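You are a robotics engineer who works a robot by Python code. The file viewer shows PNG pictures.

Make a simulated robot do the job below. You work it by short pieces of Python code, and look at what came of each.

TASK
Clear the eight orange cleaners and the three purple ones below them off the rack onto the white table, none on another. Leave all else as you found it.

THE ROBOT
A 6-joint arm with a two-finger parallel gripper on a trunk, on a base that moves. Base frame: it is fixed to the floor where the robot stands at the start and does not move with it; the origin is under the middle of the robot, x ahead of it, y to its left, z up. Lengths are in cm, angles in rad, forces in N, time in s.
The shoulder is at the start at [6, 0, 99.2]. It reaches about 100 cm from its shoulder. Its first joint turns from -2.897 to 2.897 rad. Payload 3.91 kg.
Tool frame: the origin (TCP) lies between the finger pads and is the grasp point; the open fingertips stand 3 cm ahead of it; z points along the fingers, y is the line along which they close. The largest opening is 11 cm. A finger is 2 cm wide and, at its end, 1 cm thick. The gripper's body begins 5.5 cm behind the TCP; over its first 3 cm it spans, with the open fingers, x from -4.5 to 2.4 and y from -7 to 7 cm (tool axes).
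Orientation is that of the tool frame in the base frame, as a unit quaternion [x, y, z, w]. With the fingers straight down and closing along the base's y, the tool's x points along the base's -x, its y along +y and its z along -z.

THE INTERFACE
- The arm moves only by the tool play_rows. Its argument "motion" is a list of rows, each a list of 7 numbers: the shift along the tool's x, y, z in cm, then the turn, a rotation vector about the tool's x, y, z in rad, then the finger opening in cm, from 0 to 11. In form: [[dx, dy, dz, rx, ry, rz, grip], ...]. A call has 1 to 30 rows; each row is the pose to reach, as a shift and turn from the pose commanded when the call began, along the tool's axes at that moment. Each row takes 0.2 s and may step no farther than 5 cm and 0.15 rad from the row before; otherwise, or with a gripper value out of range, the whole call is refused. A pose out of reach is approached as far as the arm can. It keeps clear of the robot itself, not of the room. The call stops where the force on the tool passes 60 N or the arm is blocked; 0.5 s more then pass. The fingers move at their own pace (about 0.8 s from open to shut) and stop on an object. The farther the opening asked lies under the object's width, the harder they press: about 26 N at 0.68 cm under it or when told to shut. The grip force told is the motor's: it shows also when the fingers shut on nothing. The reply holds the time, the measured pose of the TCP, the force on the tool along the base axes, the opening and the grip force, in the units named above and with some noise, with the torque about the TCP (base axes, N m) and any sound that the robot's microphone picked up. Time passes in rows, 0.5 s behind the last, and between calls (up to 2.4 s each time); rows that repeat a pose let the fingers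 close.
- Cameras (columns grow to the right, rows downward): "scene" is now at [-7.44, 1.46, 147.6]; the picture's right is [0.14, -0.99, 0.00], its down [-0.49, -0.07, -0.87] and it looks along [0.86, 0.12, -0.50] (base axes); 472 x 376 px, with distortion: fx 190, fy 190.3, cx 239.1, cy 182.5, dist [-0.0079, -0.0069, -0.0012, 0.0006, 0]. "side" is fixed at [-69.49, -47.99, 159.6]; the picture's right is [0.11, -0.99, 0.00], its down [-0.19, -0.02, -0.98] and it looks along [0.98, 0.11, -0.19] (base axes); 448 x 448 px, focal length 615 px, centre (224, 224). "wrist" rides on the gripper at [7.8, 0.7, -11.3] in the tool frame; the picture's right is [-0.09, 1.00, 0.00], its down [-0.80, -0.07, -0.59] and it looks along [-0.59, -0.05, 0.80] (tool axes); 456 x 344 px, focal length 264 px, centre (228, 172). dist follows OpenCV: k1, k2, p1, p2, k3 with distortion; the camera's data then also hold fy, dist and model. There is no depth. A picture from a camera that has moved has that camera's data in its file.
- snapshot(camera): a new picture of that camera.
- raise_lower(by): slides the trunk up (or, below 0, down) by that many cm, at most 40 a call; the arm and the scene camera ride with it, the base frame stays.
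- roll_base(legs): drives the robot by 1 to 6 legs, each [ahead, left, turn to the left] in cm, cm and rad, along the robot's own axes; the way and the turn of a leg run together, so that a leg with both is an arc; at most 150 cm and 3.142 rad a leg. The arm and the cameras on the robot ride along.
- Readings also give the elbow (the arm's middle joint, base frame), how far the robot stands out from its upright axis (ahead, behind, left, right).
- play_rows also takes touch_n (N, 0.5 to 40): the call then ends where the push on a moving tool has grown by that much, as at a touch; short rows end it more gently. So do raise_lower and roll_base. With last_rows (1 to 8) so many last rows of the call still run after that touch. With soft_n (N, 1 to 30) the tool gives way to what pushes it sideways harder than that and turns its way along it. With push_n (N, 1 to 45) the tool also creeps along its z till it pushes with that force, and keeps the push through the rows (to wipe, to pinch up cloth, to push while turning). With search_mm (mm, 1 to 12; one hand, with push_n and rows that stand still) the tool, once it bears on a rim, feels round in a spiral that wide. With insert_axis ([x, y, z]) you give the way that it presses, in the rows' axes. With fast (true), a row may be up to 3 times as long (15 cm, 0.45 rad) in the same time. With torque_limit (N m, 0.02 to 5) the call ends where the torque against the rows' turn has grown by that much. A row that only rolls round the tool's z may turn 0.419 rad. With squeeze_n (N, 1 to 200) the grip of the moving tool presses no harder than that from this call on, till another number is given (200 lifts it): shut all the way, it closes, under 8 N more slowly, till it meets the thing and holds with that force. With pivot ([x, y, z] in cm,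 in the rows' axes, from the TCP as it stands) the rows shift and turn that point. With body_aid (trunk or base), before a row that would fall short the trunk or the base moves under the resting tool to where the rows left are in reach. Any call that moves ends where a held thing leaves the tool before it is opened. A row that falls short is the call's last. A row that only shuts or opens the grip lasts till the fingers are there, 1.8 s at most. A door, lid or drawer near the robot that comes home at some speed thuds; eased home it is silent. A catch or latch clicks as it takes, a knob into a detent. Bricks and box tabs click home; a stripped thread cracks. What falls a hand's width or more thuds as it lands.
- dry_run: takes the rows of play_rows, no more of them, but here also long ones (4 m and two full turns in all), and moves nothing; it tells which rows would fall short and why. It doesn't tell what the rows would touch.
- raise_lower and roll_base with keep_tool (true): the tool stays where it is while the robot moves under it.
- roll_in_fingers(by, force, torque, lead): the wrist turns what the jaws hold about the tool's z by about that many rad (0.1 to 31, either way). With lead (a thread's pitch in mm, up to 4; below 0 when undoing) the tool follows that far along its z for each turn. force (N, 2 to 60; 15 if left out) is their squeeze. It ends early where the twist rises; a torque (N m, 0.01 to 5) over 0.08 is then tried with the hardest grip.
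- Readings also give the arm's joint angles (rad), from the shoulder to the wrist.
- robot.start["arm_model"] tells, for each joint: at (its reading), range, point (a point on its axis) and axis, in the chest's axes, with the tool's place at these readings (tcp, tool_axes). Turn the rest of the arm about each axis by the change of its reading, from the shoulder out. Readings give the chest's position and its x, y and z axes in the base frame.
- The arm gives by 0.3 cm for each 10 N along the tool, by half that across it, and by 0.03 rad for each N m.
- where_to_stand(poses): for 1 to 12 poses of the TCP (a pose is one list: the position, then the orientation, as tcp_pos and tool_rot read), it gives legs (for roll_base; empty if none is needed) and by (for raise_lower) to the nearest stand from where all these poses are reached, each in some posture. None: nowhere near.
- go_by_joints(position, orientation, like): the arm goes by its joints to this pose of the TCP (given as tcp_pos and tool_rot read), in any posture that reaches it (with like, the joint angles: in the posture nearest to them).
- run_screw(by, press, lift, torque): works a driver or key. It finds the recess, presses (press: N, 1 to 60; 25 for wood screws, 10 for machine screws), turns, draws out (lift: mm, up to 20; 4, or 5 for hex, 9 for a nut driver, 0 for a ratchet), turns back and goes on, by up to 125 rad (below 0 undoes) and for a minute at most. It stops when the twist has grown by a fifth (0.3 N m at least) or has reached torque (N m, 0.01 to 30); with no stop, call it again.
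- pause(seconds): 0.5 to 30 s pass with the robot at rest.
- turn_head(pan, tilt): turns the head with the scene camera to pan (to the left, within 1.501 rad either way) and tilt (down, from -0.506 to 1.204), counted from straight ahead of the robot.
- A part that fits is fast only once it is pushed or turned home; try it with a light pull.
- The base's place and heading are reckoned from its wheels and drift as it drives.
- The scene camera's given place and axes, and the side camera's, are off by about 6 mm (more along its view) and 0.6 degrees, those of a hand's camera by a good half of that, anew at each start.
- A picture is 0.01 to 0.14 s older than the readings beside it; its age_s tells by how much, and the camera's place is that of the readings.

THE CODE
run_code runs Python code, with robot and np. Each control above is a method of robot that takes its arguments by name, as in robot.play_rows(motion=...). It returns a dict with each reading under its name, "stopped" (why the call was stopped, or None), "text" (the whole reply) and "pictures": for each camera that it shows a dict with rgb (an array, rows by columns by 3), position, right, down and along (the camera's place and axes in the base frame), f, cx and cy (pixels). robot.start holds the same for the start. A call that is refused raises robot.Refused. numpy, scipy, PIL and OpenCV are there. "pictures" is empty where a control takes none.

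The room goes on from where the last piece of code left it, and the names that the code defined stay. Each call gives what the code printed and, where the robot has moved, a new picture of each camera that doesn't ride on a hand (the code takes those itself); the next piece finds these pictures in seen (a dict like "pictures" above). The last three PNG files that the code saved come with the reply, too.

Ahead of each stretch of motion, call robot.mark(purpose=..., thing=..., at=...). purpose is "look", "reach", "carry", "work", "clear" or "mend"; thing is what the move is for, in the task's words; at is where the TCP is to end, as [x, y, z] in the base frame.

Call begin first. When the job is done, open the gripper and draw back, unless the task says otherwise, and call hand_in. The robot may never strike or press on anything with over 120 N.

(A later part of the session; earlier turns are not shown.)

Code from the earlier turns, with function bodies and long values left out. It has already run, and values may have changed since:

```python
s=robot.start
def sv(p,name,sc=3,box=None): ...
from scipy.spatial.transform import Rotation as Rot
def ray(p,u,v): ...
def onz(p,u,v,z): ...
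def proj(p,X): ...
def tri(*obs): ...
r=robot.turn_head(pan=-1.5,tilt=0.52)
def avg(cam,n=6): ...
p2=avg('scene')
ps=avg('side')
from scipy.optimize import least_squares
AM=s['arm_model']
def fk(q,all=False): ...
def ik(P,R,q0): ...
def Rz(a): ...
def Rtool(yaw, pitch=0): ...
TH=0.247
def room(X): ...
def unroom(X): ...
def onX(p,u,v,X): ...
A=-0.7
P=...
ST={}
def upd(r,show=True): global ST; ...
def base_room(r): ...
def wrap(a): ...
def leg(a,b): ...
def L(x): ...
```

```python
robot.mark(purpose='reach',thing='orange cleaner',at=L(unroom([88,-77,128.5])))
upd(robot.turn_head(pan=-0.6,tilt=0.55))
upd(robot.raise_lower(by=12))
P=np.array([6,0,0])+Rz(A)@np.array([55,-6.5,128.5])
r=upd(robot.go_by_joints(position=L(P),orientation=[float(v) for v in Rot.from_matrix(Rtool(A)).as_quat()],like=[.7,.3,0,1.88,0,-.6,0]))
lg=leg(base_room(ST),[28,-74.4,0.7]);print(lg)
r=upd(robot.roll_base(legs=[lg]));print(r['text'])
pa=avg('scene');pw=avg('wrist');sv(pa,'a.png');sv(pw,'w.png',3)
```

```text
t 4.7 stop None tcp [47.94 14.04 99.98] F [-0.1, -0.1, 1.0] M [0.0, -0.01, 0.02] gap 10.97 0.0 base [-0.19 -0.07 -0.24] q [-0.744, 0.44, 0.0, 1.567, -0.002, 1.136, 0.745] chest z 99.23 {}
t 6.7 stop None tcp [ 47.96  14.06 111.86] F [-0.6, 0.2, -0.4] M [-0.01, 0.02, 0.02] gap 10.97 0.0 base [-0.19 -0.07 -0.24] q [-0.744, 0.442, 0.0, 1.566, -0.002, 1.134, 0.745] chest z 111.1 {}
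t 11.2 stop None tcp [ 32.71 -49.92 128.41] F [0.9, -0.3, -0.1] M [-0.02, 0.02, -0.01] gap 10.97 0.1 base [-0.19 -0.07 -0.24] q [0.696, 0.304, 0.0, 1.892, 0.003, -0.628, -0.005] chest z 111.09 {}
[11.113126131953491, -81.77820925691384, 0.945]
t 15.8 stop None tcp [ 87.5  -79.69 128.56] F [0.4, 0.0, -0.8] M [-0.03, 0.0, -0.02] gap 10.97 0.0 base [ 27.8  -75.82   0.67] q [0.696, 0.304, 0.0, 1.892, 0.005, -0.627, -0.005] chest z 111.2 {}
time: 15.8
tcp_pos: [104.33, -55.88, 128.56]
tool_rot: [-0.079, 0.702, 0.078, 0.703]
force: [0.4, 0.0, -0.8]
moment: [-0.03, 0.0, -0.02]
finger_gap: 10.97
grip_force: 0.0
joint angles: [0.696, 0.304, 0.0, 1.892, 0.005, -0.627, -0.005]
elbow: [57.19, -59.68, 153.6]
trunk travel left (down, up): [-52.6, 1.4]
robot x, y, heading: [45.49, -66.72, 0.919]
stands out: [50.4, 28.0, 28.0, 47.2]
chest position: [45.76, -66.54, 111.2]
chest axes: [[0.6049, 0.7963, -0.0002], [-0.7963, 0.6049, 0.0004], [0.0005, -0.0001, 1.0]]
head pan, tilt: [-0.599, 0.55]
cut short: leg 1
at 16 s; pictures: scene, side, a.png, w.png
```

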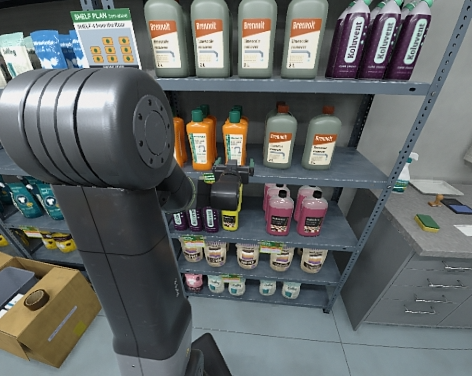

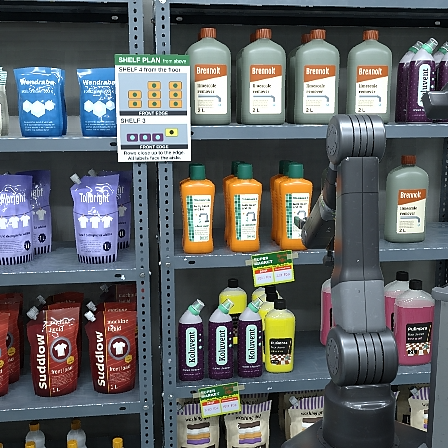

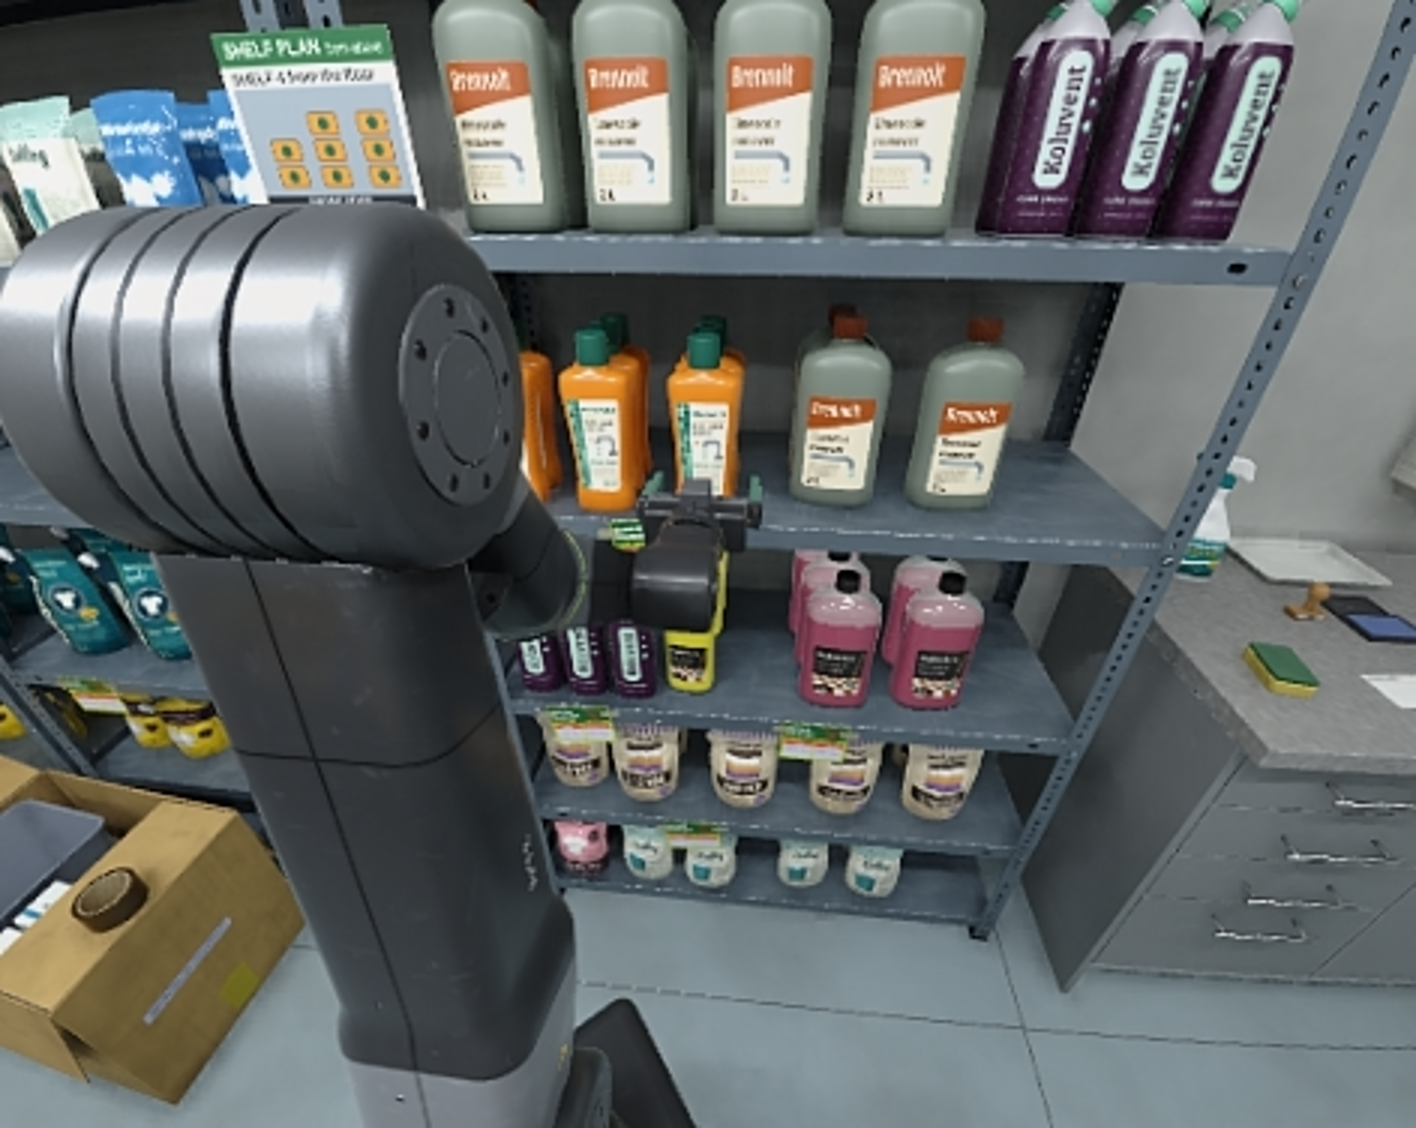

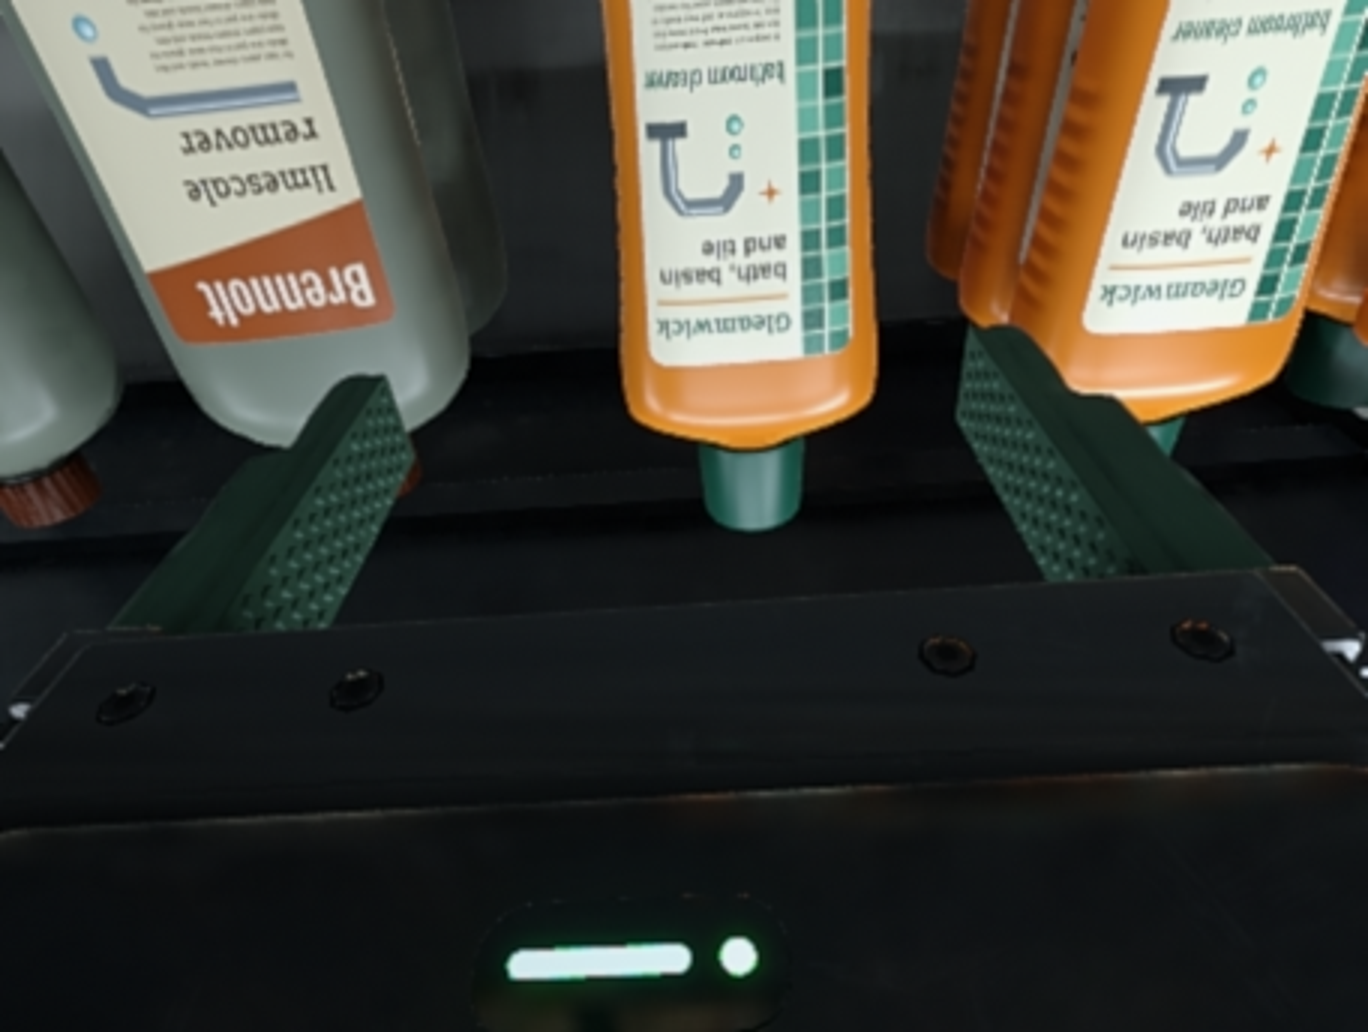

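```python
print(r.keys())
def toolpose(r=None):
    r=r or ST
    return np.array(r['tcp_pos']),Rot.from_quat(r['tool_rot']).as_matrix()
P,R=toolpose()
tips=np.array([[1,-5.485,3],[-1,-5.485,3],[1,5.485,3],[-1,5.485,3]])
print((proj(pw,P+tips@R.T)+.5)*3)
print(R.T@(pw['position']-P),R.T@pw['right'],R.T@pw['down'],R.T@pw['along'],pw['f'])
print(room(pa['position']),room(pw['position']))
sv(pa,'a.png',10,(170,95,300,215))
ps2=avg('side');sv(ps2,'b.png',8,(260,150,400,290))
```

```text
dict_keys(['stopped', 'text', 'time', 'tcp_pos', 'tool_rot', 'force', 'moment', 'finger_gap', 'grip_force', 'joint angles', 'elbow', 'trunk travel left (down, up)', 'robot x, y, heading', 'stands out', 'chest position', 'chest axes', 'head pan, tilt', 'cut short', 'pictures'])
[[412.74 386.29]
 [439.6  469.29]
 [965.08 342.55]
 [953.36 431.57]]
[  7.88   0.65 -11.4 ] [-0.09  1.    0.  ] [-0.8  -0.07 -0.6 ] [-0.59 -0.05  0.8 ] 264.2
[ 24.34 -85.58 159.27] [ 76.13 -78.77 120.66]
at 16 s; pictures: a.png, b.png
```

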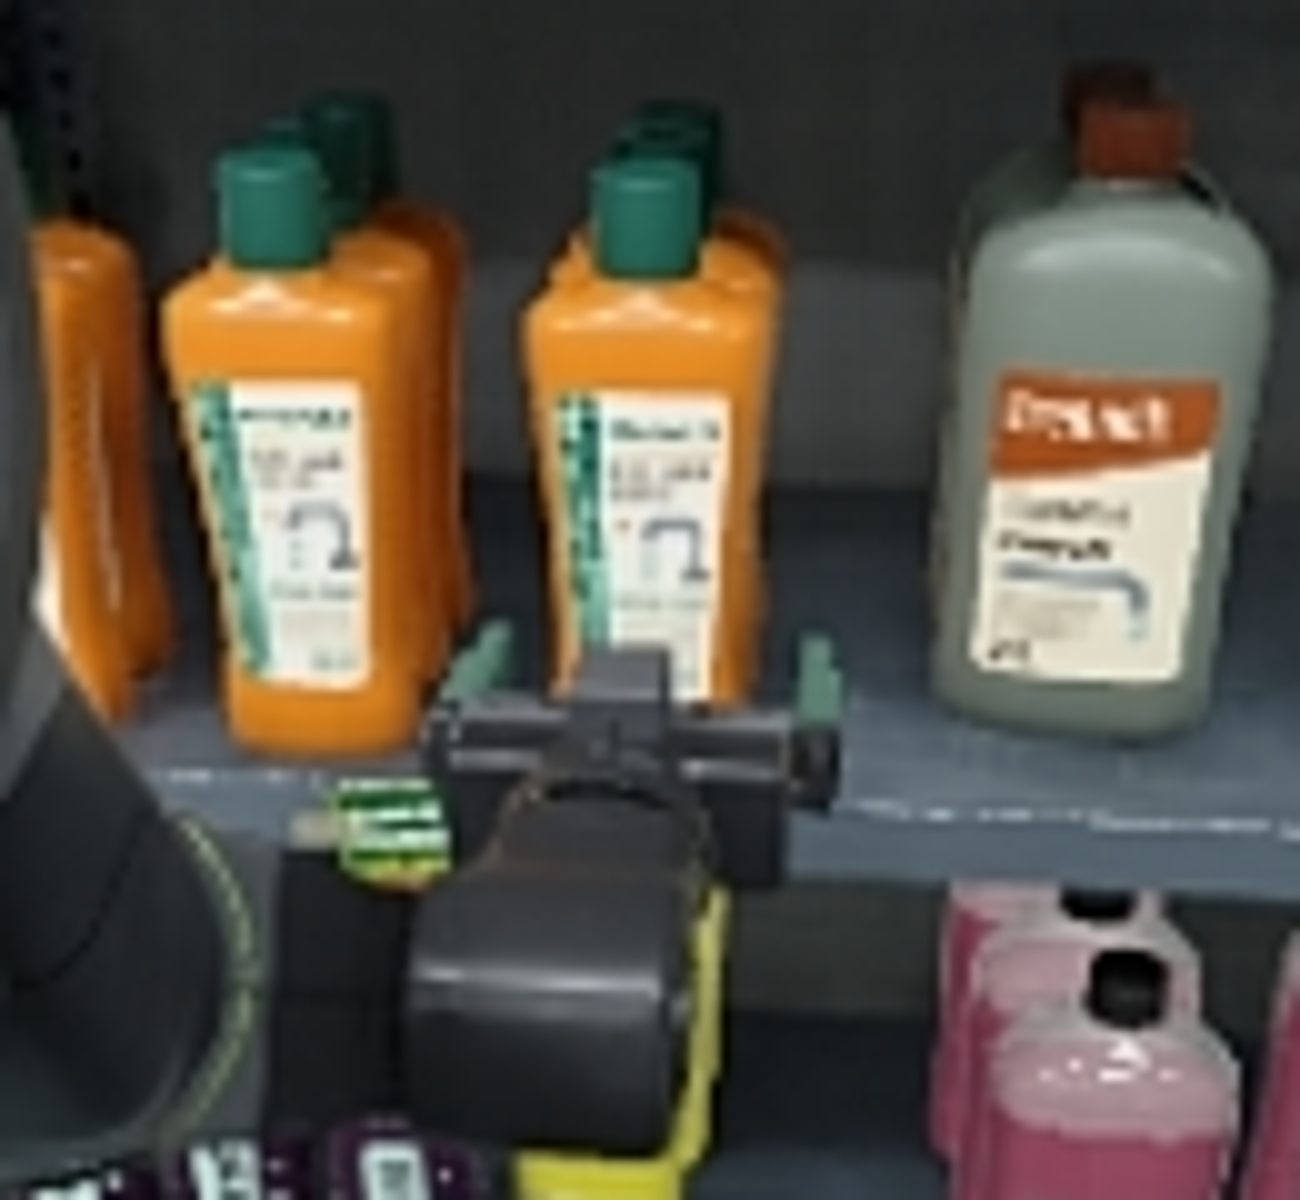

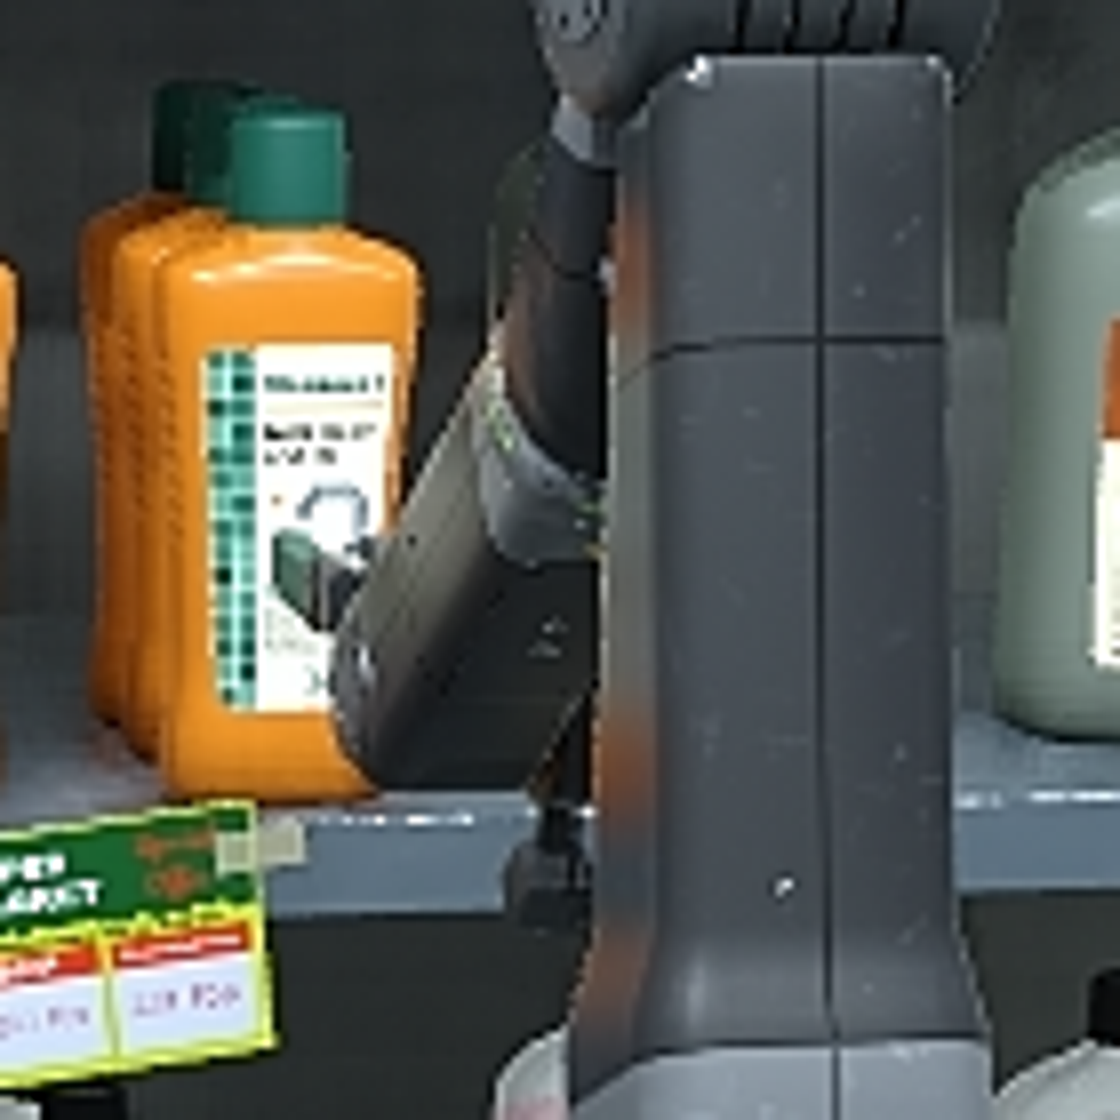

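```python
def fixw(p):
    p=dict(p);p['position']=p['position']+0.2*p['right']+0.22*p['down'];return p
w=fixw(pw)
def S(u,v): return (pa,170+u/10-.5,95+v/10-.5)
def W(u,v): return (w,u/3,v/3)
for n,a,b in [('star',S(624,526),W(770,192)),('labTR',S(732,396),W(650,368)),('labTL',S(556,394),W(852,352)),('labwhiteTL',S(598,395),W(803,356)),('tap',S(695,576),W(667,130)),
              ('star2',S(270,517),W(1270,150)),('lab2TR',S(361,383),W(1080,336)),('lab2w',S(230,383),W(1247,324)),('BrTL',S(1000,372),W(397,320)),('BrTR',S(1222,382),W(180,346))]:
    X,e=tri(a,b);print(n,room(X),e)
for X in [107,108,109]:
    print(X,[onX(*W(u,v),X) for u,v in [(700,460),(803,460),(621,360),(878,350),(615,190),(873,190),(603,5),(870,5)]])
print('finger',onX(ps2,260+278/8,150+530/8,90.5),onX(ps2,260+275/8,150+580/8,90.5),'cam',onX(ps2,260+540/8,150+928/8,75),onX(ps2,260+505/8,150+880/8,76),'wrist',onX(ps2,260+330/8,150+700/8,67),onX(ps2,260+400/8,150+790/8,67))
print('scene tips',(proj(pa,P+np.array([[-1,6,3],[-1,-6,3]])@R.T)+.5-[170,95])*10)
print('base of mid bottle',[room(onz(*S(320,755),z)) for z in (114.5,115,115.5)],'edge',[room(onz(*S(200,776),z)) for z in (114.5,115,115.5)],room(onz(*S(1200,828),115)))
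```

```text
star [104.38 -76.66 128.38] [0.35, 0.35]
labTR [103.94 -81.44 134.45] [0.35, 0.35]
labTL [104.15 -73.77 134.39] [0.25, 0.25]
labwhiteTL [104.08 -75.62 134.4 ] [0.27, 0.27]
tap [104.06 -79.91 126.16] [0.41, 0.41]
star2 [104.74 -60.3  128.35] [0.2, 0.2]
lab2TR [104.68 -65.12 134.58] [0.22, 0.22]
lab2w [104.54 -59.24 134.48] [0.12, 0.12]
BrTL [109.4  -93.12 134.  ] [0.38, 0.38]
BrTR [ 108.23 -102.68  134.05] [0.39, 0.39]
107 [array([107.  , -80.33, 140.67]), array([107.  , -75.59, 141.  ]), array([107.  , -83.33, 135.4 ]), array([107.  , -72.49, 135.73]), array([107.  , -82.63, 128.51]), array([107.  , -73.06, 129.26]), array([107.  , -82.23, 122.69]), array([107.  , -73.48, 123.42])]
108 [array([108.  , -80.39, 141.31]), array([108.  , -75.49, 141.65]), array([108.  , -83.48, 135.87]), array([108.  , -72.29, 136.21]), array([108.  , -82.76, 128.76]), array([108.  , -72.88, 129.54]), array([108.  , -82.35, 122.75]), array([108.  , -73.32, 123.5 ])]
109 [array([109.  , -80.45, 141.95]), array([109. , -75.4, 142.3]), array([109.  , -83.63, 136.34]), array([109.  , -72.1 , 136.69]), array([109.  , -82.89, 129.  ]), array([109.  , -72.7 , 129.81]), array([109.  , -82.46, 122.81]), array([109.  , -73.15, 123.59])]
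finger [ 90.5  -72.59 128.65] [ 90.5  -72.52 126.83] cam [ 75.   -77.91 117.78] [ 76.   -76.96 119.21] wrist [ 67.   -68.41 127.52] [ 67.   -70.72 124.57]
scene tips [[518.57 626.29]
 [832.77 638.69]]
base of mid bottle [array([107.76, -60.23, 114.5 ]), array([106.83, -60.51, 115.  ]), array([105.9 , -60.79, 115.5 ])] edge [array([105.12, -54.83, 114.5 ]), array([104.22, -55.17, 115.  ]), array([103.32, -55.52, 115.5 ])] [ 102.72 -103.24  115.  ]
at 16 s; pictures: none, as the robot has not moved
```

```python
def cur():
    P,R=toolpose();z=room(R[:,2]);return np.r_[room(P),np.arctan2(z[1],z[0])]
def rows_for(wps,grip,vmax=22,acc=35,blend=6,vend=None,g0=None,lead=0,tail=0):
    """wps: [x,y,z,yaw] in room axes; corners rounded; returns rows"""
    pts=[cur()]+[np.array(w,float) for w in wps]
    wt=np.array([1,1,1,35.]);dist=lambda a,b:np.linalg.norm((a-b)*wt)
    bl=blend if hasattr(blend,'__len__') else [blend]*len(wps)
    path=[pts[0]]
    for i in range(1,len(pts)-1):
        a,b,c=pts[i-1],pts[i],pts[i+1]
        fa=min(bl[i-1]/max(dist(a,b),1e-6),1 if i==1 else .5);fc=min(bl[i-1]/max(dist(c,b),1e-6),1 if i==len(pts)-2 else .5)
        u=b+(a-b)*fa;v=b+(c-b)*fc
        for t in np.linspace(0,1,20): path.append((1-t)**2*u+2*t*(1-t)*b+t*t*v)
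    path.append(pts[-1]);path=np.array(path)
    sa=np.r_[0,np.cumsum(np.linalg.norm(np.diff(path,axis=0)*wt,axis=1))];Ln=sa[-1]
    v=min(vmax,np.sqrt(Ln*acc));ta=v/acc;T=Ln/v+ta;n=max(1,int(np.ceil(T/.2)))
    t=np.arange(1,n+1)/n*T
    ss=np.where(t<ta,.5*acc*t*t,np.where(t<T-ta,.5*v*ta+v*(t-ta),Ln-.5*acc*(T-t)**2))
    Q=np.stack([np.interp(ss,sa,path[:,k]) for k in range(4)],1)
    P,R=toolpose();out=[]
    e0=Rot.from_matrix(Rtool(pts[0][3]+TH).T@R).as_rotvec()
    for i,q in enumerate(Q):
        f=ss[i]/Ln
        Rt=Rtool(q[3]+TH)@Rot.from_rotvec(e0*(1-f)).as_matrix()
        g=grip(q,f) if callable(grip) else grip
        out.append([float(x) for x in np.r_[R.T@(unroom(q[:3])-P),Rot.from_matrix(R.T@Rt).as_rotvec(),g]])
    return out+[out[-1]]*tail
def go(wps,grip,kw={},**k):
    rows=rows_for(wps,grip,**k);assert len(rows)<=30,len(rows)
    return upd(robot.play_rows(motion=rows,**kw))
def mark(purpose,thing,at): robot.mark(purpose=purpose,thing=thing,at=L(unroom(at[:3])))
print(cur(),onX(*W(650,368),104.1),onX(*W(852,352),104.1))
G=np.array([107,-77.85,128,-0.03])
mark('reach','orange cleaner',G)
go([[98.5,-77.6,128,-0.03]],11)
pw1=fixw(avg('wrist',4));c1=cur();sv(pw1,'w.png',3);print(c1)
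```

```text
[ 87.5  -79.69 128.56  -0.02] [104.1  -81.8  134.46] [104.1  -74.04 134.35]
t 17.5 stop None tcp [ 98.49 -77.67 127.99] F [-0.2, 0.5, 0.0] M [-0.03, 0.02, 0.0] gap 10.97 0.0 base [ 27.8  -75.82   0.67] q [0.646, 0.513, 0.0, 1.587, 0.105, -0.534, -0.091] chest z 111.14 {}
[ 98.49 -77.67 127.99  -0.02]
at 18 s; pictures: scene, side, w.png
```

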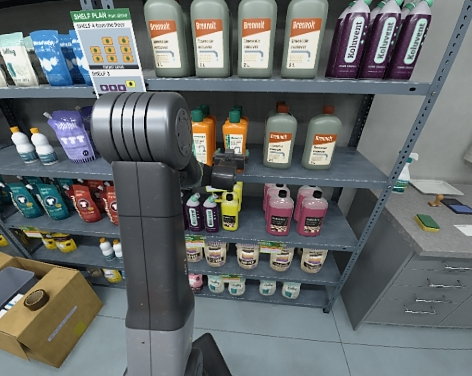

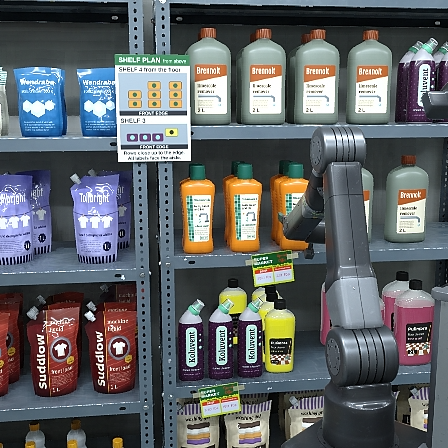

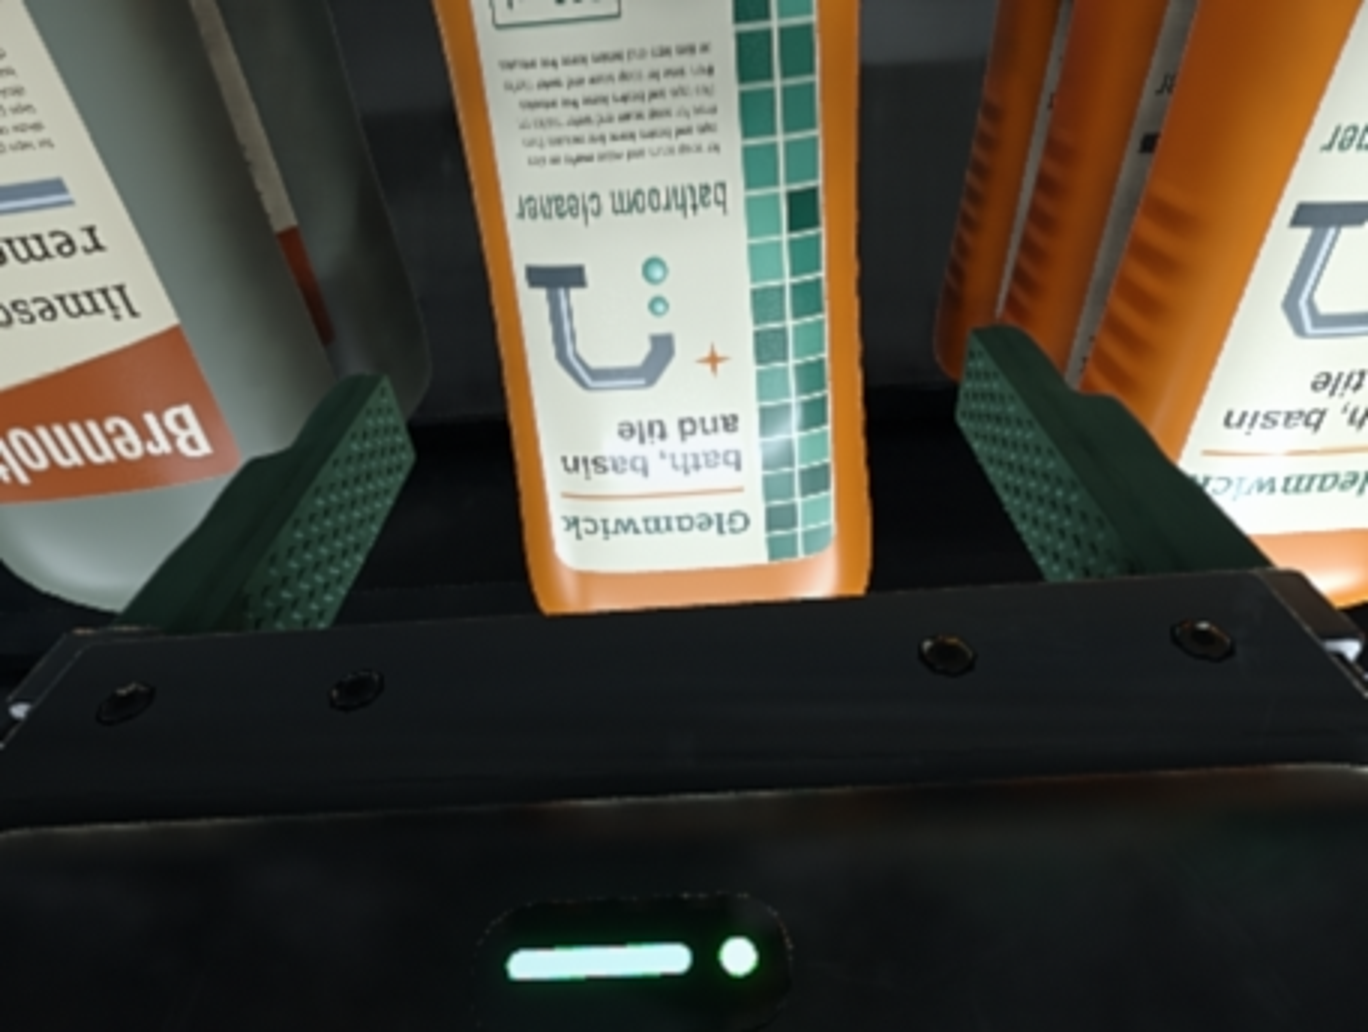

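```python
def W1(u,v): return (pw1,u/3,v/3)
for n,a,b in [('star',W1(713,359),W(770,192)),('drop',W1(655,270),W(735,125)),('tap',W1(556,277),W(667,130)),('labw',W1(769,563),W(803,356)),('line',W1(562,496),W(658,303))]:
    X,e=tri(a,b);print(n,room(X),e)
for X in [106,107]:
    E=np.array([onX(*W1(u,v),X) for u,v in [(433,2),(860,2),(470,170),(857,170),(493,300),(860,300),(522,500),(870,500)]]);print(E, (E[::2,1]+E[1::2,1])/2,E[1::2,1]-E[::2,1])
```

```text
star [103.86 -77.04 128.21] [0.0, 0.0]
drop [103.83 -78.12 126.05] [0.02, 0.02]
tap [103.88 -80.3  126.04] [0.0, 0.0]
labw [103.56 -75.93 134.13] [0.01, 0.01]
line [103.88 -81.2  131.78] [0.0, 0.0]
[[106.   -82.21 121.  ]
 [106.   -73.67 121.73]
 [106.   -82.25 124.19]
 [106.   -73.6  124.9 ]
 [106.   -82.43 127.22]
 [106.   -73.4  127.92]
 [106.   -82.99 133.29]
 [106.   -72.84 133.99]] [-77.94 -77.92 -77.92 -77.91] [ 8.54  8.66  9.04 10.14]
[[107.   -82.51 121.04]
 [107.   -73.51 121.81]
 [107.   -82.55 124.4 ]
 [107.   -73.44 125.14]
 [107.   -82.74 127.59]
 [107.   -73.23 128.33]
 [107.   -83.32 133.98]
 [107.   -72.64 134.72]] [-78.01 -78.   -77.99 -77.98] [ 8.99  9.12  9.52 10.68]
at 18 s; pictures: none, as the robot has not moved
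```

```python
G=np.array([106.8,-77.95,128,-0.03])
mark('reach','orange cleaner',G)
go([G],11,vmax=12)
def grip(g,**kw): return upd(robot.play_rows(motion=[[0,0,0,0,0,0,float(g)]],**kw))
grip(0)
pg=fixw(avg('wrist',2));cg=cur();sv(pg,'w.png',2)
```

```text
t 19.8 stop None tcp [106.77 -78.07 128.07] F [-0.2, 0.1, 0.5] M [-0.01, -0.01, 0.01] gap 10.97 0.1 base [ 27.8  -75.82   0.67] q [0.654, 0.668, 0.0, 1.318, 0.134, -0.419, -0.124] chest z 111.14 {}
t 21.1 stop None tcp [106.74 -78.06 128.06] F [0.4, 0.8, 0.6] M [0.01, -0.02, -0.07] gap 9.13 25.8 base [ 27.8  -75.82   0.67] q [0.654, 0.667, 0.0, 1.318, 0.133, -0.417, -0.124] chest z 111.14 {}
at 21 s; pictures: scene, side, w.png
```

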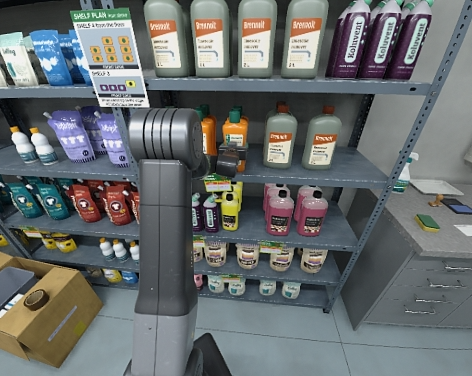

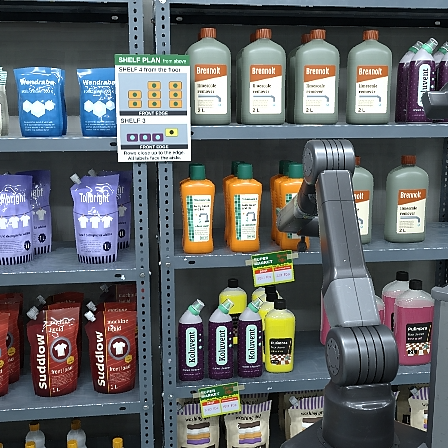

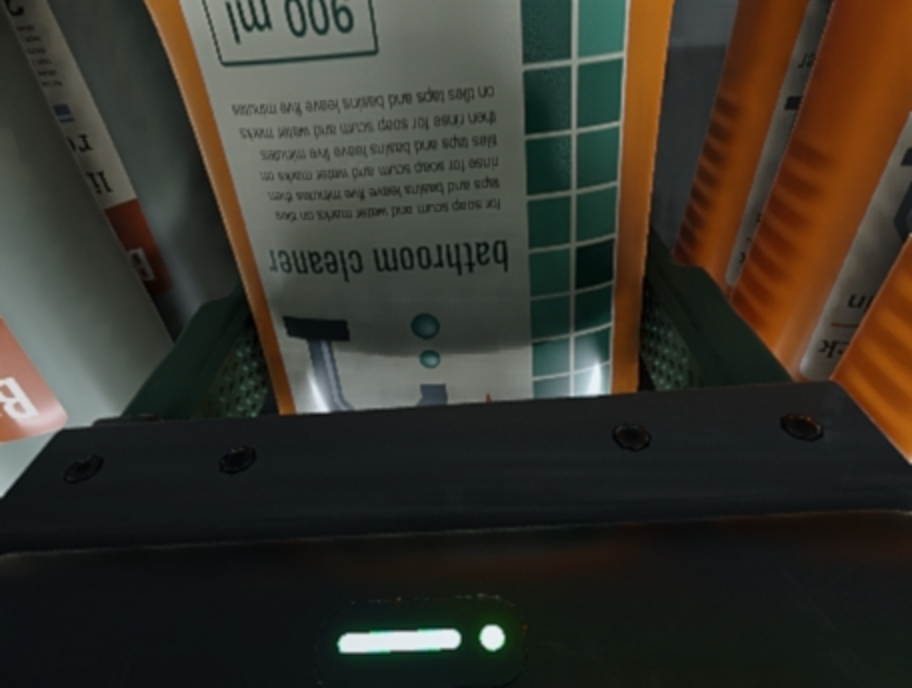

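```python
mark('carry','orange cleaner',[-100,-205,94])
go([[106.5,-78.05,130.7,-0.03],[88,-77.6,130.7,-0.03]],0,blend=2.5,vmax=18)
pl=fixw(avg('wrist',2));sv(pl,'w.png',2)
pb=avg('scene',4);sv(pb,'a.png',8,(170,85,300,215))
```

```text
t 23.4 stop None tcp [ 88.07 -77.51 130.46] F [-0.5, -0.1, -9.5] M [0.03, -0.03, 0.0] gap 9.13 26.1 base [ 27.8  -75.82   0.67] q [0.63, 0.262, 0.0, 1.84, 0.154, -0.536, -0.133] chest z 111.13 {}
at 23 s; pictures: scene, side, w.png, a.png
```

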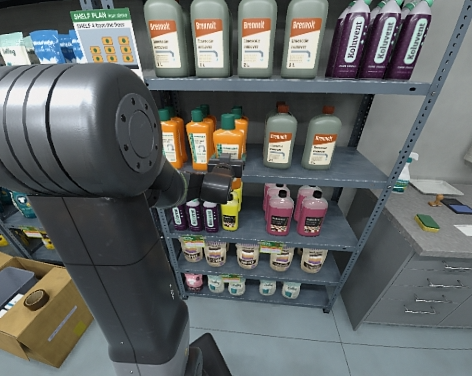

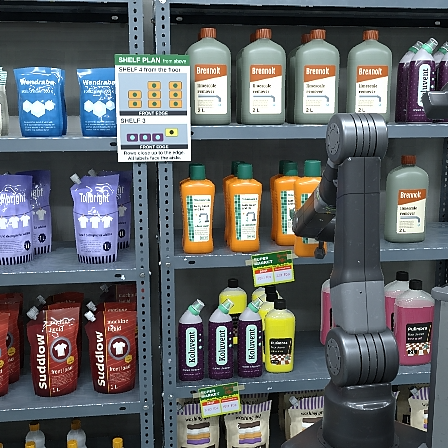

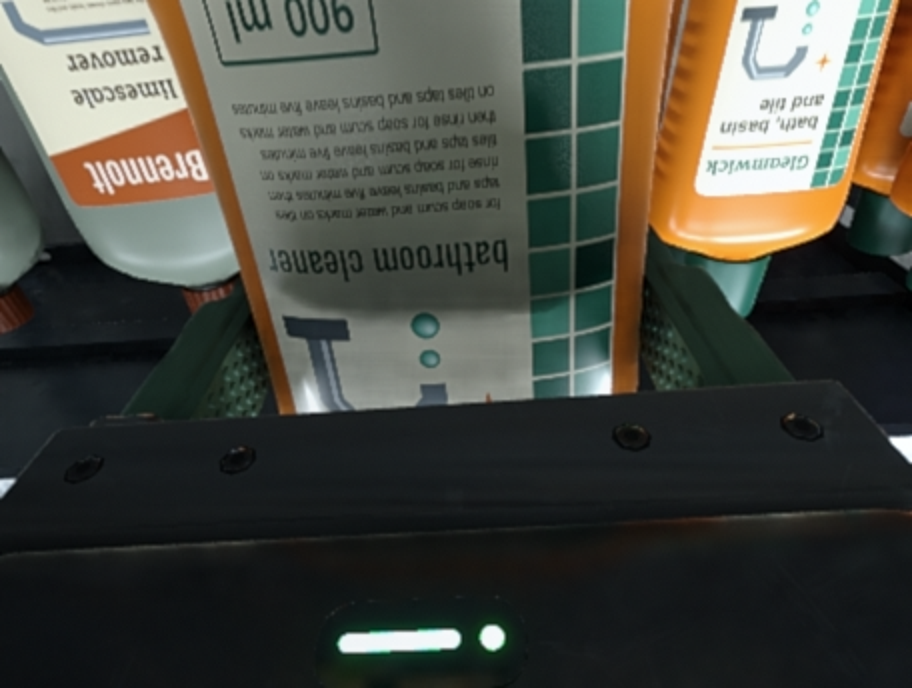

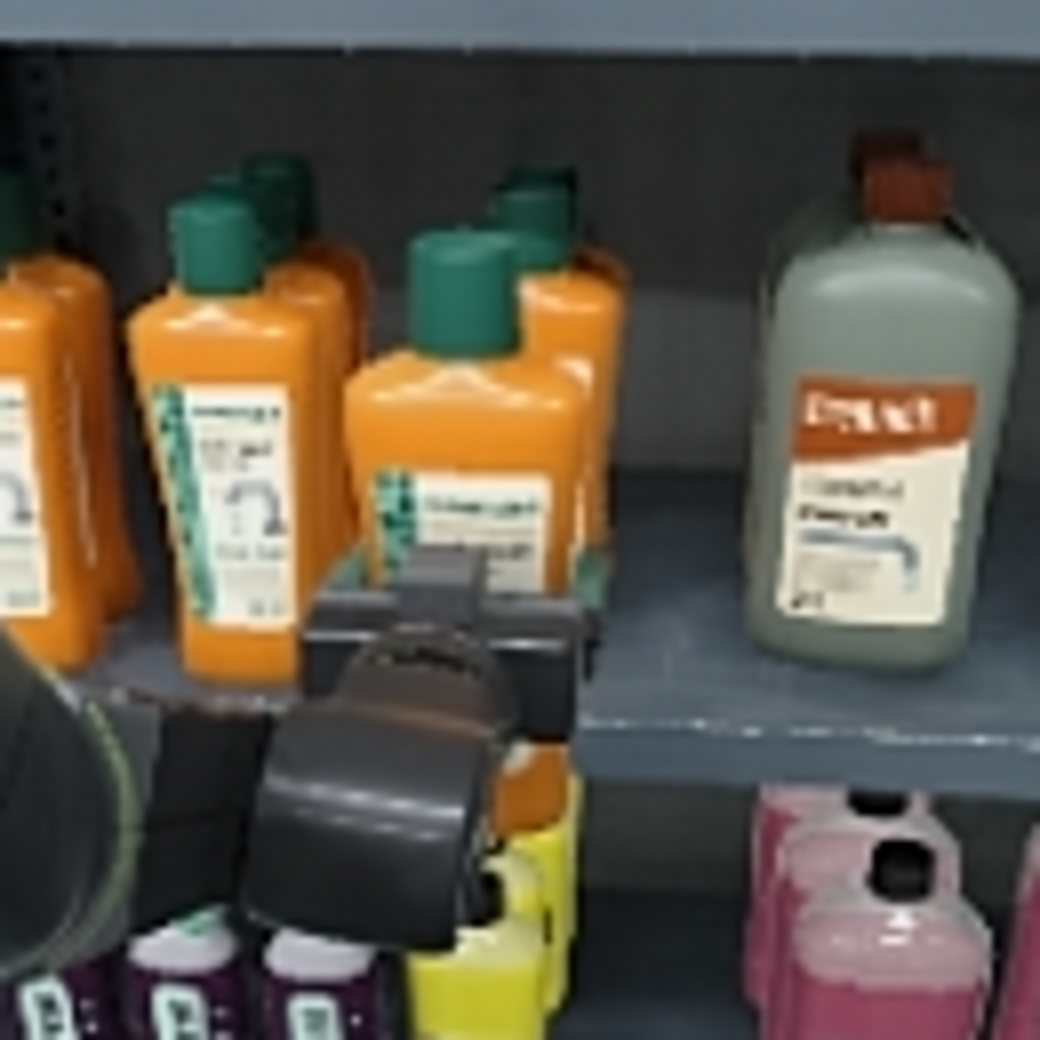

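```python
def legs_to(b,a=None,mid=None):
    a=base_room(ST) if a is None else np.array(a,float);b=np.array(b,float);a=a.copy()
    if a[2]>2: a[2]-=2*np.pi
    m=(a+b)/2
    if mid is not None: m[:2]+=mid
    return [leg(a,m),leg(m,b)]
def sweep(legs):
    a=base_room(ST);t=Rz(-a[2])[:2,:2]@(cur()[:2]-a[:2]);out=[]
    for l in legs:
        for i in range(40):
            a=a+np.r_[Rz(a[2]+l[2]/80)[:2,:2]@np.array(l[:2])/40,l[2]/40];out.append(np.r_[a[:2],a[:2]+Rz(a[2])[:2,:2]@t])
    out=np.array(out);print('min',out.min(0),'max',out.max(0),'end',out[-1])
RACK0=dict(p=pb,pa=pa,base=base_room(ST),st=ST)
lg=legs_to([-20,-203,0.7-np.pi]);print(lg);sweep(lg)
r=upd(robot.roll_base(legs=lg));print(r.get('cut short'))
pt=avg('scene',4);sv(pt,'a.png',3)
sv(avg('wrist',1),'w.png',2)
```

```text
[[-18.85733426272952, -72.91289673258665, -1.5567963267948963], [72.64175732974017, -19.87623348324077, -1.5567963267948965]]
min [ -20.   -203.01  -80.3  -218.5 ] max [ 31.98 -77.55  89.6  -81.58] end [ -20.   -203.01  -80.3  -203.01]
t 31.4 stop None tcp [ -72.23 -215.79  130.65] F [0.4, -0.2, -8.3] M [0.02, 0.03, -0.03] gap 9.13 26.2 base [ -12.79 -209.94   -2.34] q [0.63, 0.26, 0.0, 1.841, 0.154, -0.536, -0.133] chest z 111.16 {}
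leg 1, 2
at 31 s; pictures: scene, side, a.png, w.png
```

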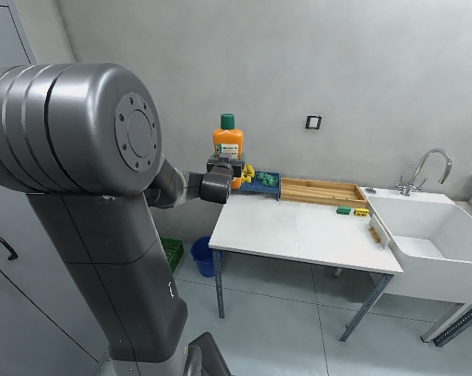

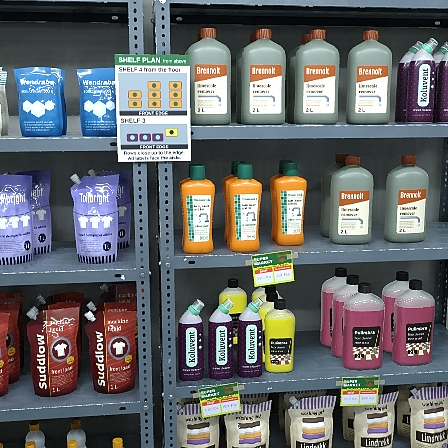

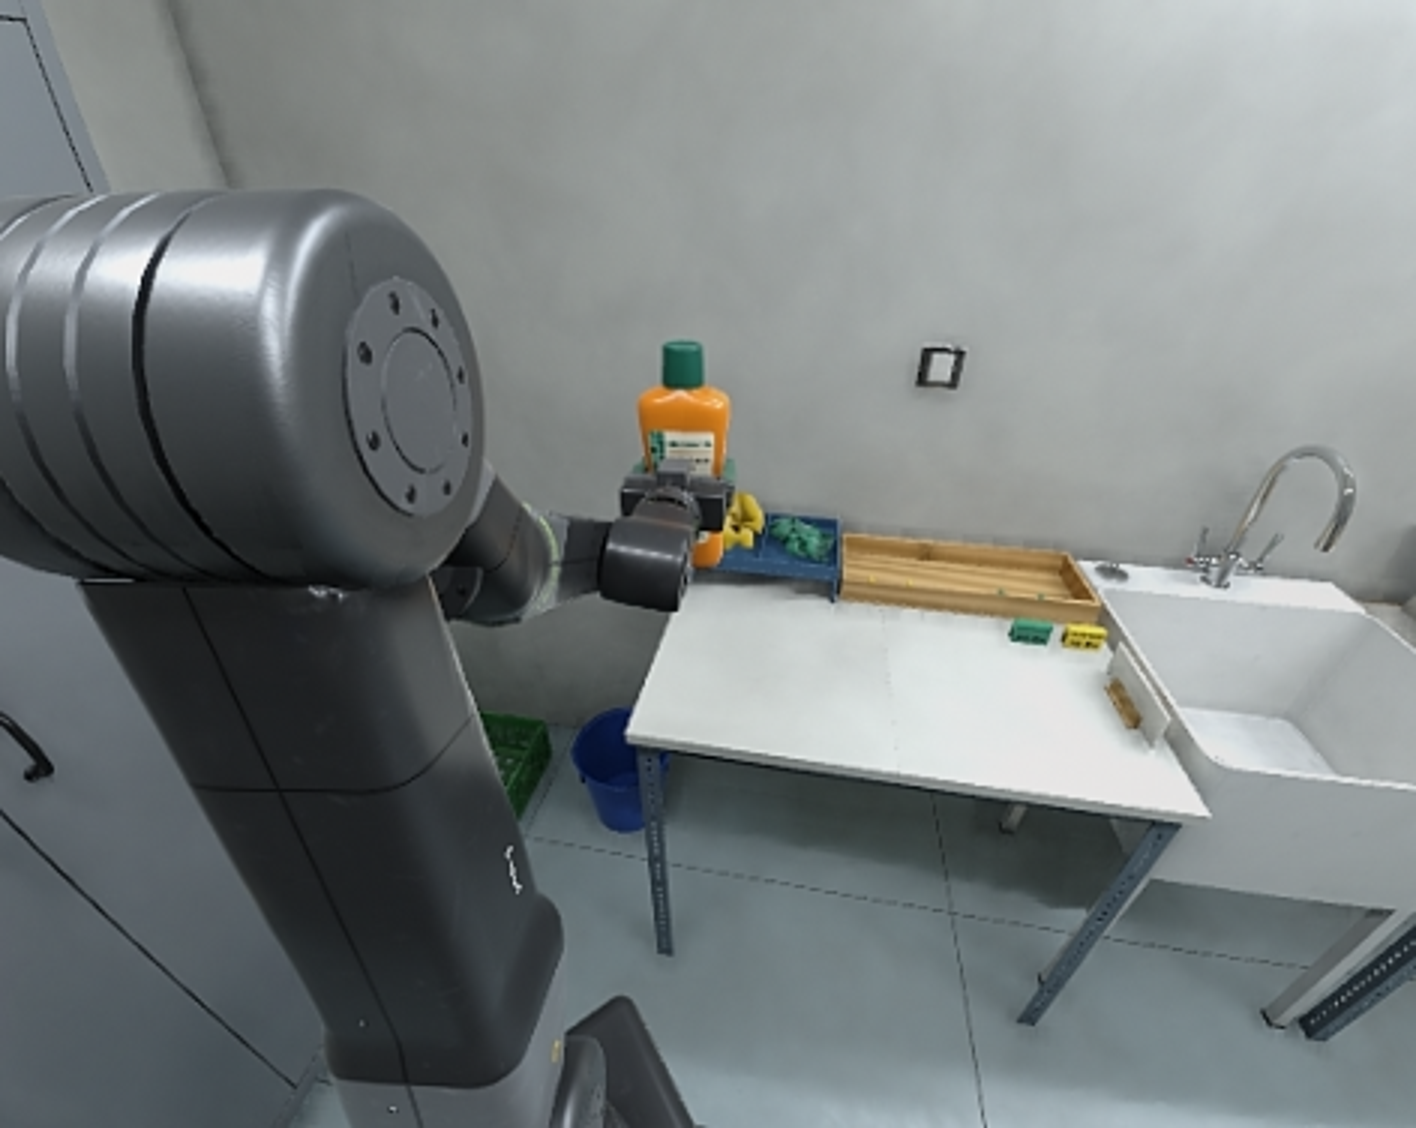

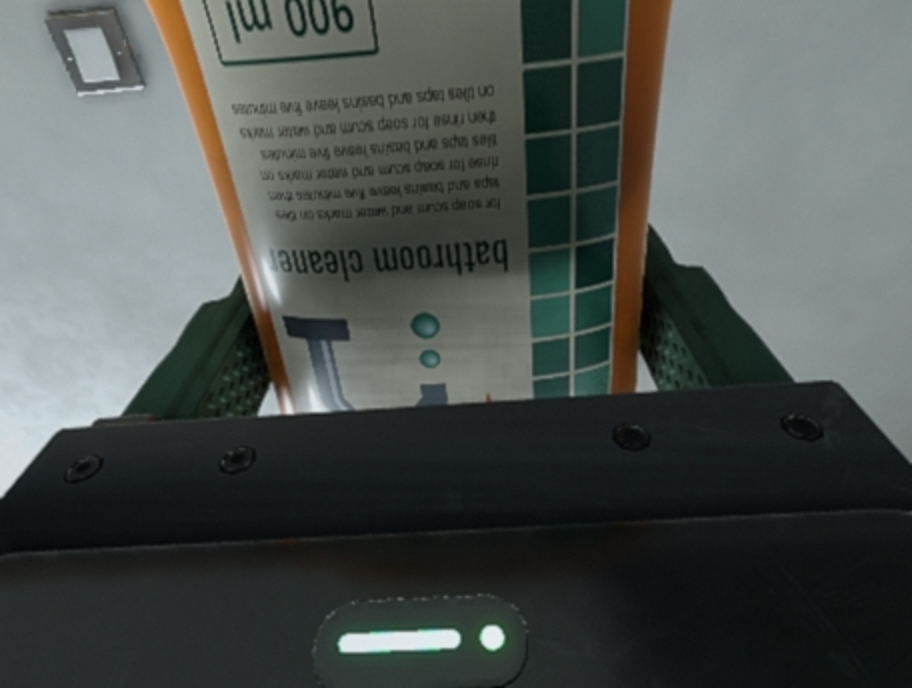

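```python
def T(u,v): return (pt,u/3-.5,v/3-.5)
print('legs',room(onz(*T(665,954),0)),room(onz(*T(1026,1023),0)))
for z in [79,80,81,82]:
    print(z,[room(onz(*T(u,v),z))[:2] for u,v in [(626,734),(1211,816),(835,601),(1010,642),(1150,748),(1105,690)]])
print('first view')
for z in [79,80,81,82]:
    print(z,[room(onz(p2,235+u/9-.5,110+v/9-.5,z))[:2] for u,v in [(135,243),(365,535),(562,306)]])
print([room(onz(p2,235+u/9-.5,110+v/9-.5,0))[:2] for u,v in [(148,765),(322,1178)]])
sv(pt,'a.png',6,(195,160,425,350));print(cur(),room(pt['position']))
```

```text
legs [ -73.35 -226.43    0.  ] [ -76.06 -141.7     0.  ]
79 [array([ -74.  , -229.55]), array([ -76.83, -136.12]), array([-121.1 , -194.84]), array([-113.89, -157.82]), array([ -89.22, -140.09]), array([-102.64, -142.89])]
80 [array([ -73.21, -229.18]), array([ -76.  , -136.91]), array([-119.72, -194.9 ]), array([-112.6 , -158.34]), array([ -88.23, -140.83]), array([-101.49, -143.59])]
81 [array([ -72.41, -228.8 ]), array([ -75.17, -137.7 ]), array([-118.34, -194.96]), array([-111.31, -158.86]), array([ -87.25, -141.57]), array([-100.34, -144.3 ])]
82 [array([ -71.62, -228.43]), array([ -74.35, -138.49]), array([-116.96, -195.02]), array([-110.02, -159.38]), array([ -86.27, -142.31]), array([ -99.19, -145.  ])]
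first view
79 [array([ -72.03, -235.85]), array([ -72.27, -140.48]), array([-118.98, -199.6 ])]
80 [array([ -71.24, -232.48]), array([ -71.48, -138.51]), array([-117.51, -196.77])]
81 [array([ -70.46, -229.12]), array([ -70.69, -136.54]), array([-116.04, -193.94])]
82 [array([ -69.67, -225.76]), array([ -69.9 , -134.57]), array([-114.56, -191.1 ])]
[array([ -73.48, -222.99]), array([ -73.65, -136.57])]
[ -72.23 -215.79  130.65   -3.04] [ -10.34 -199.47  159.26]
at 31 s; pictures: a.png
```

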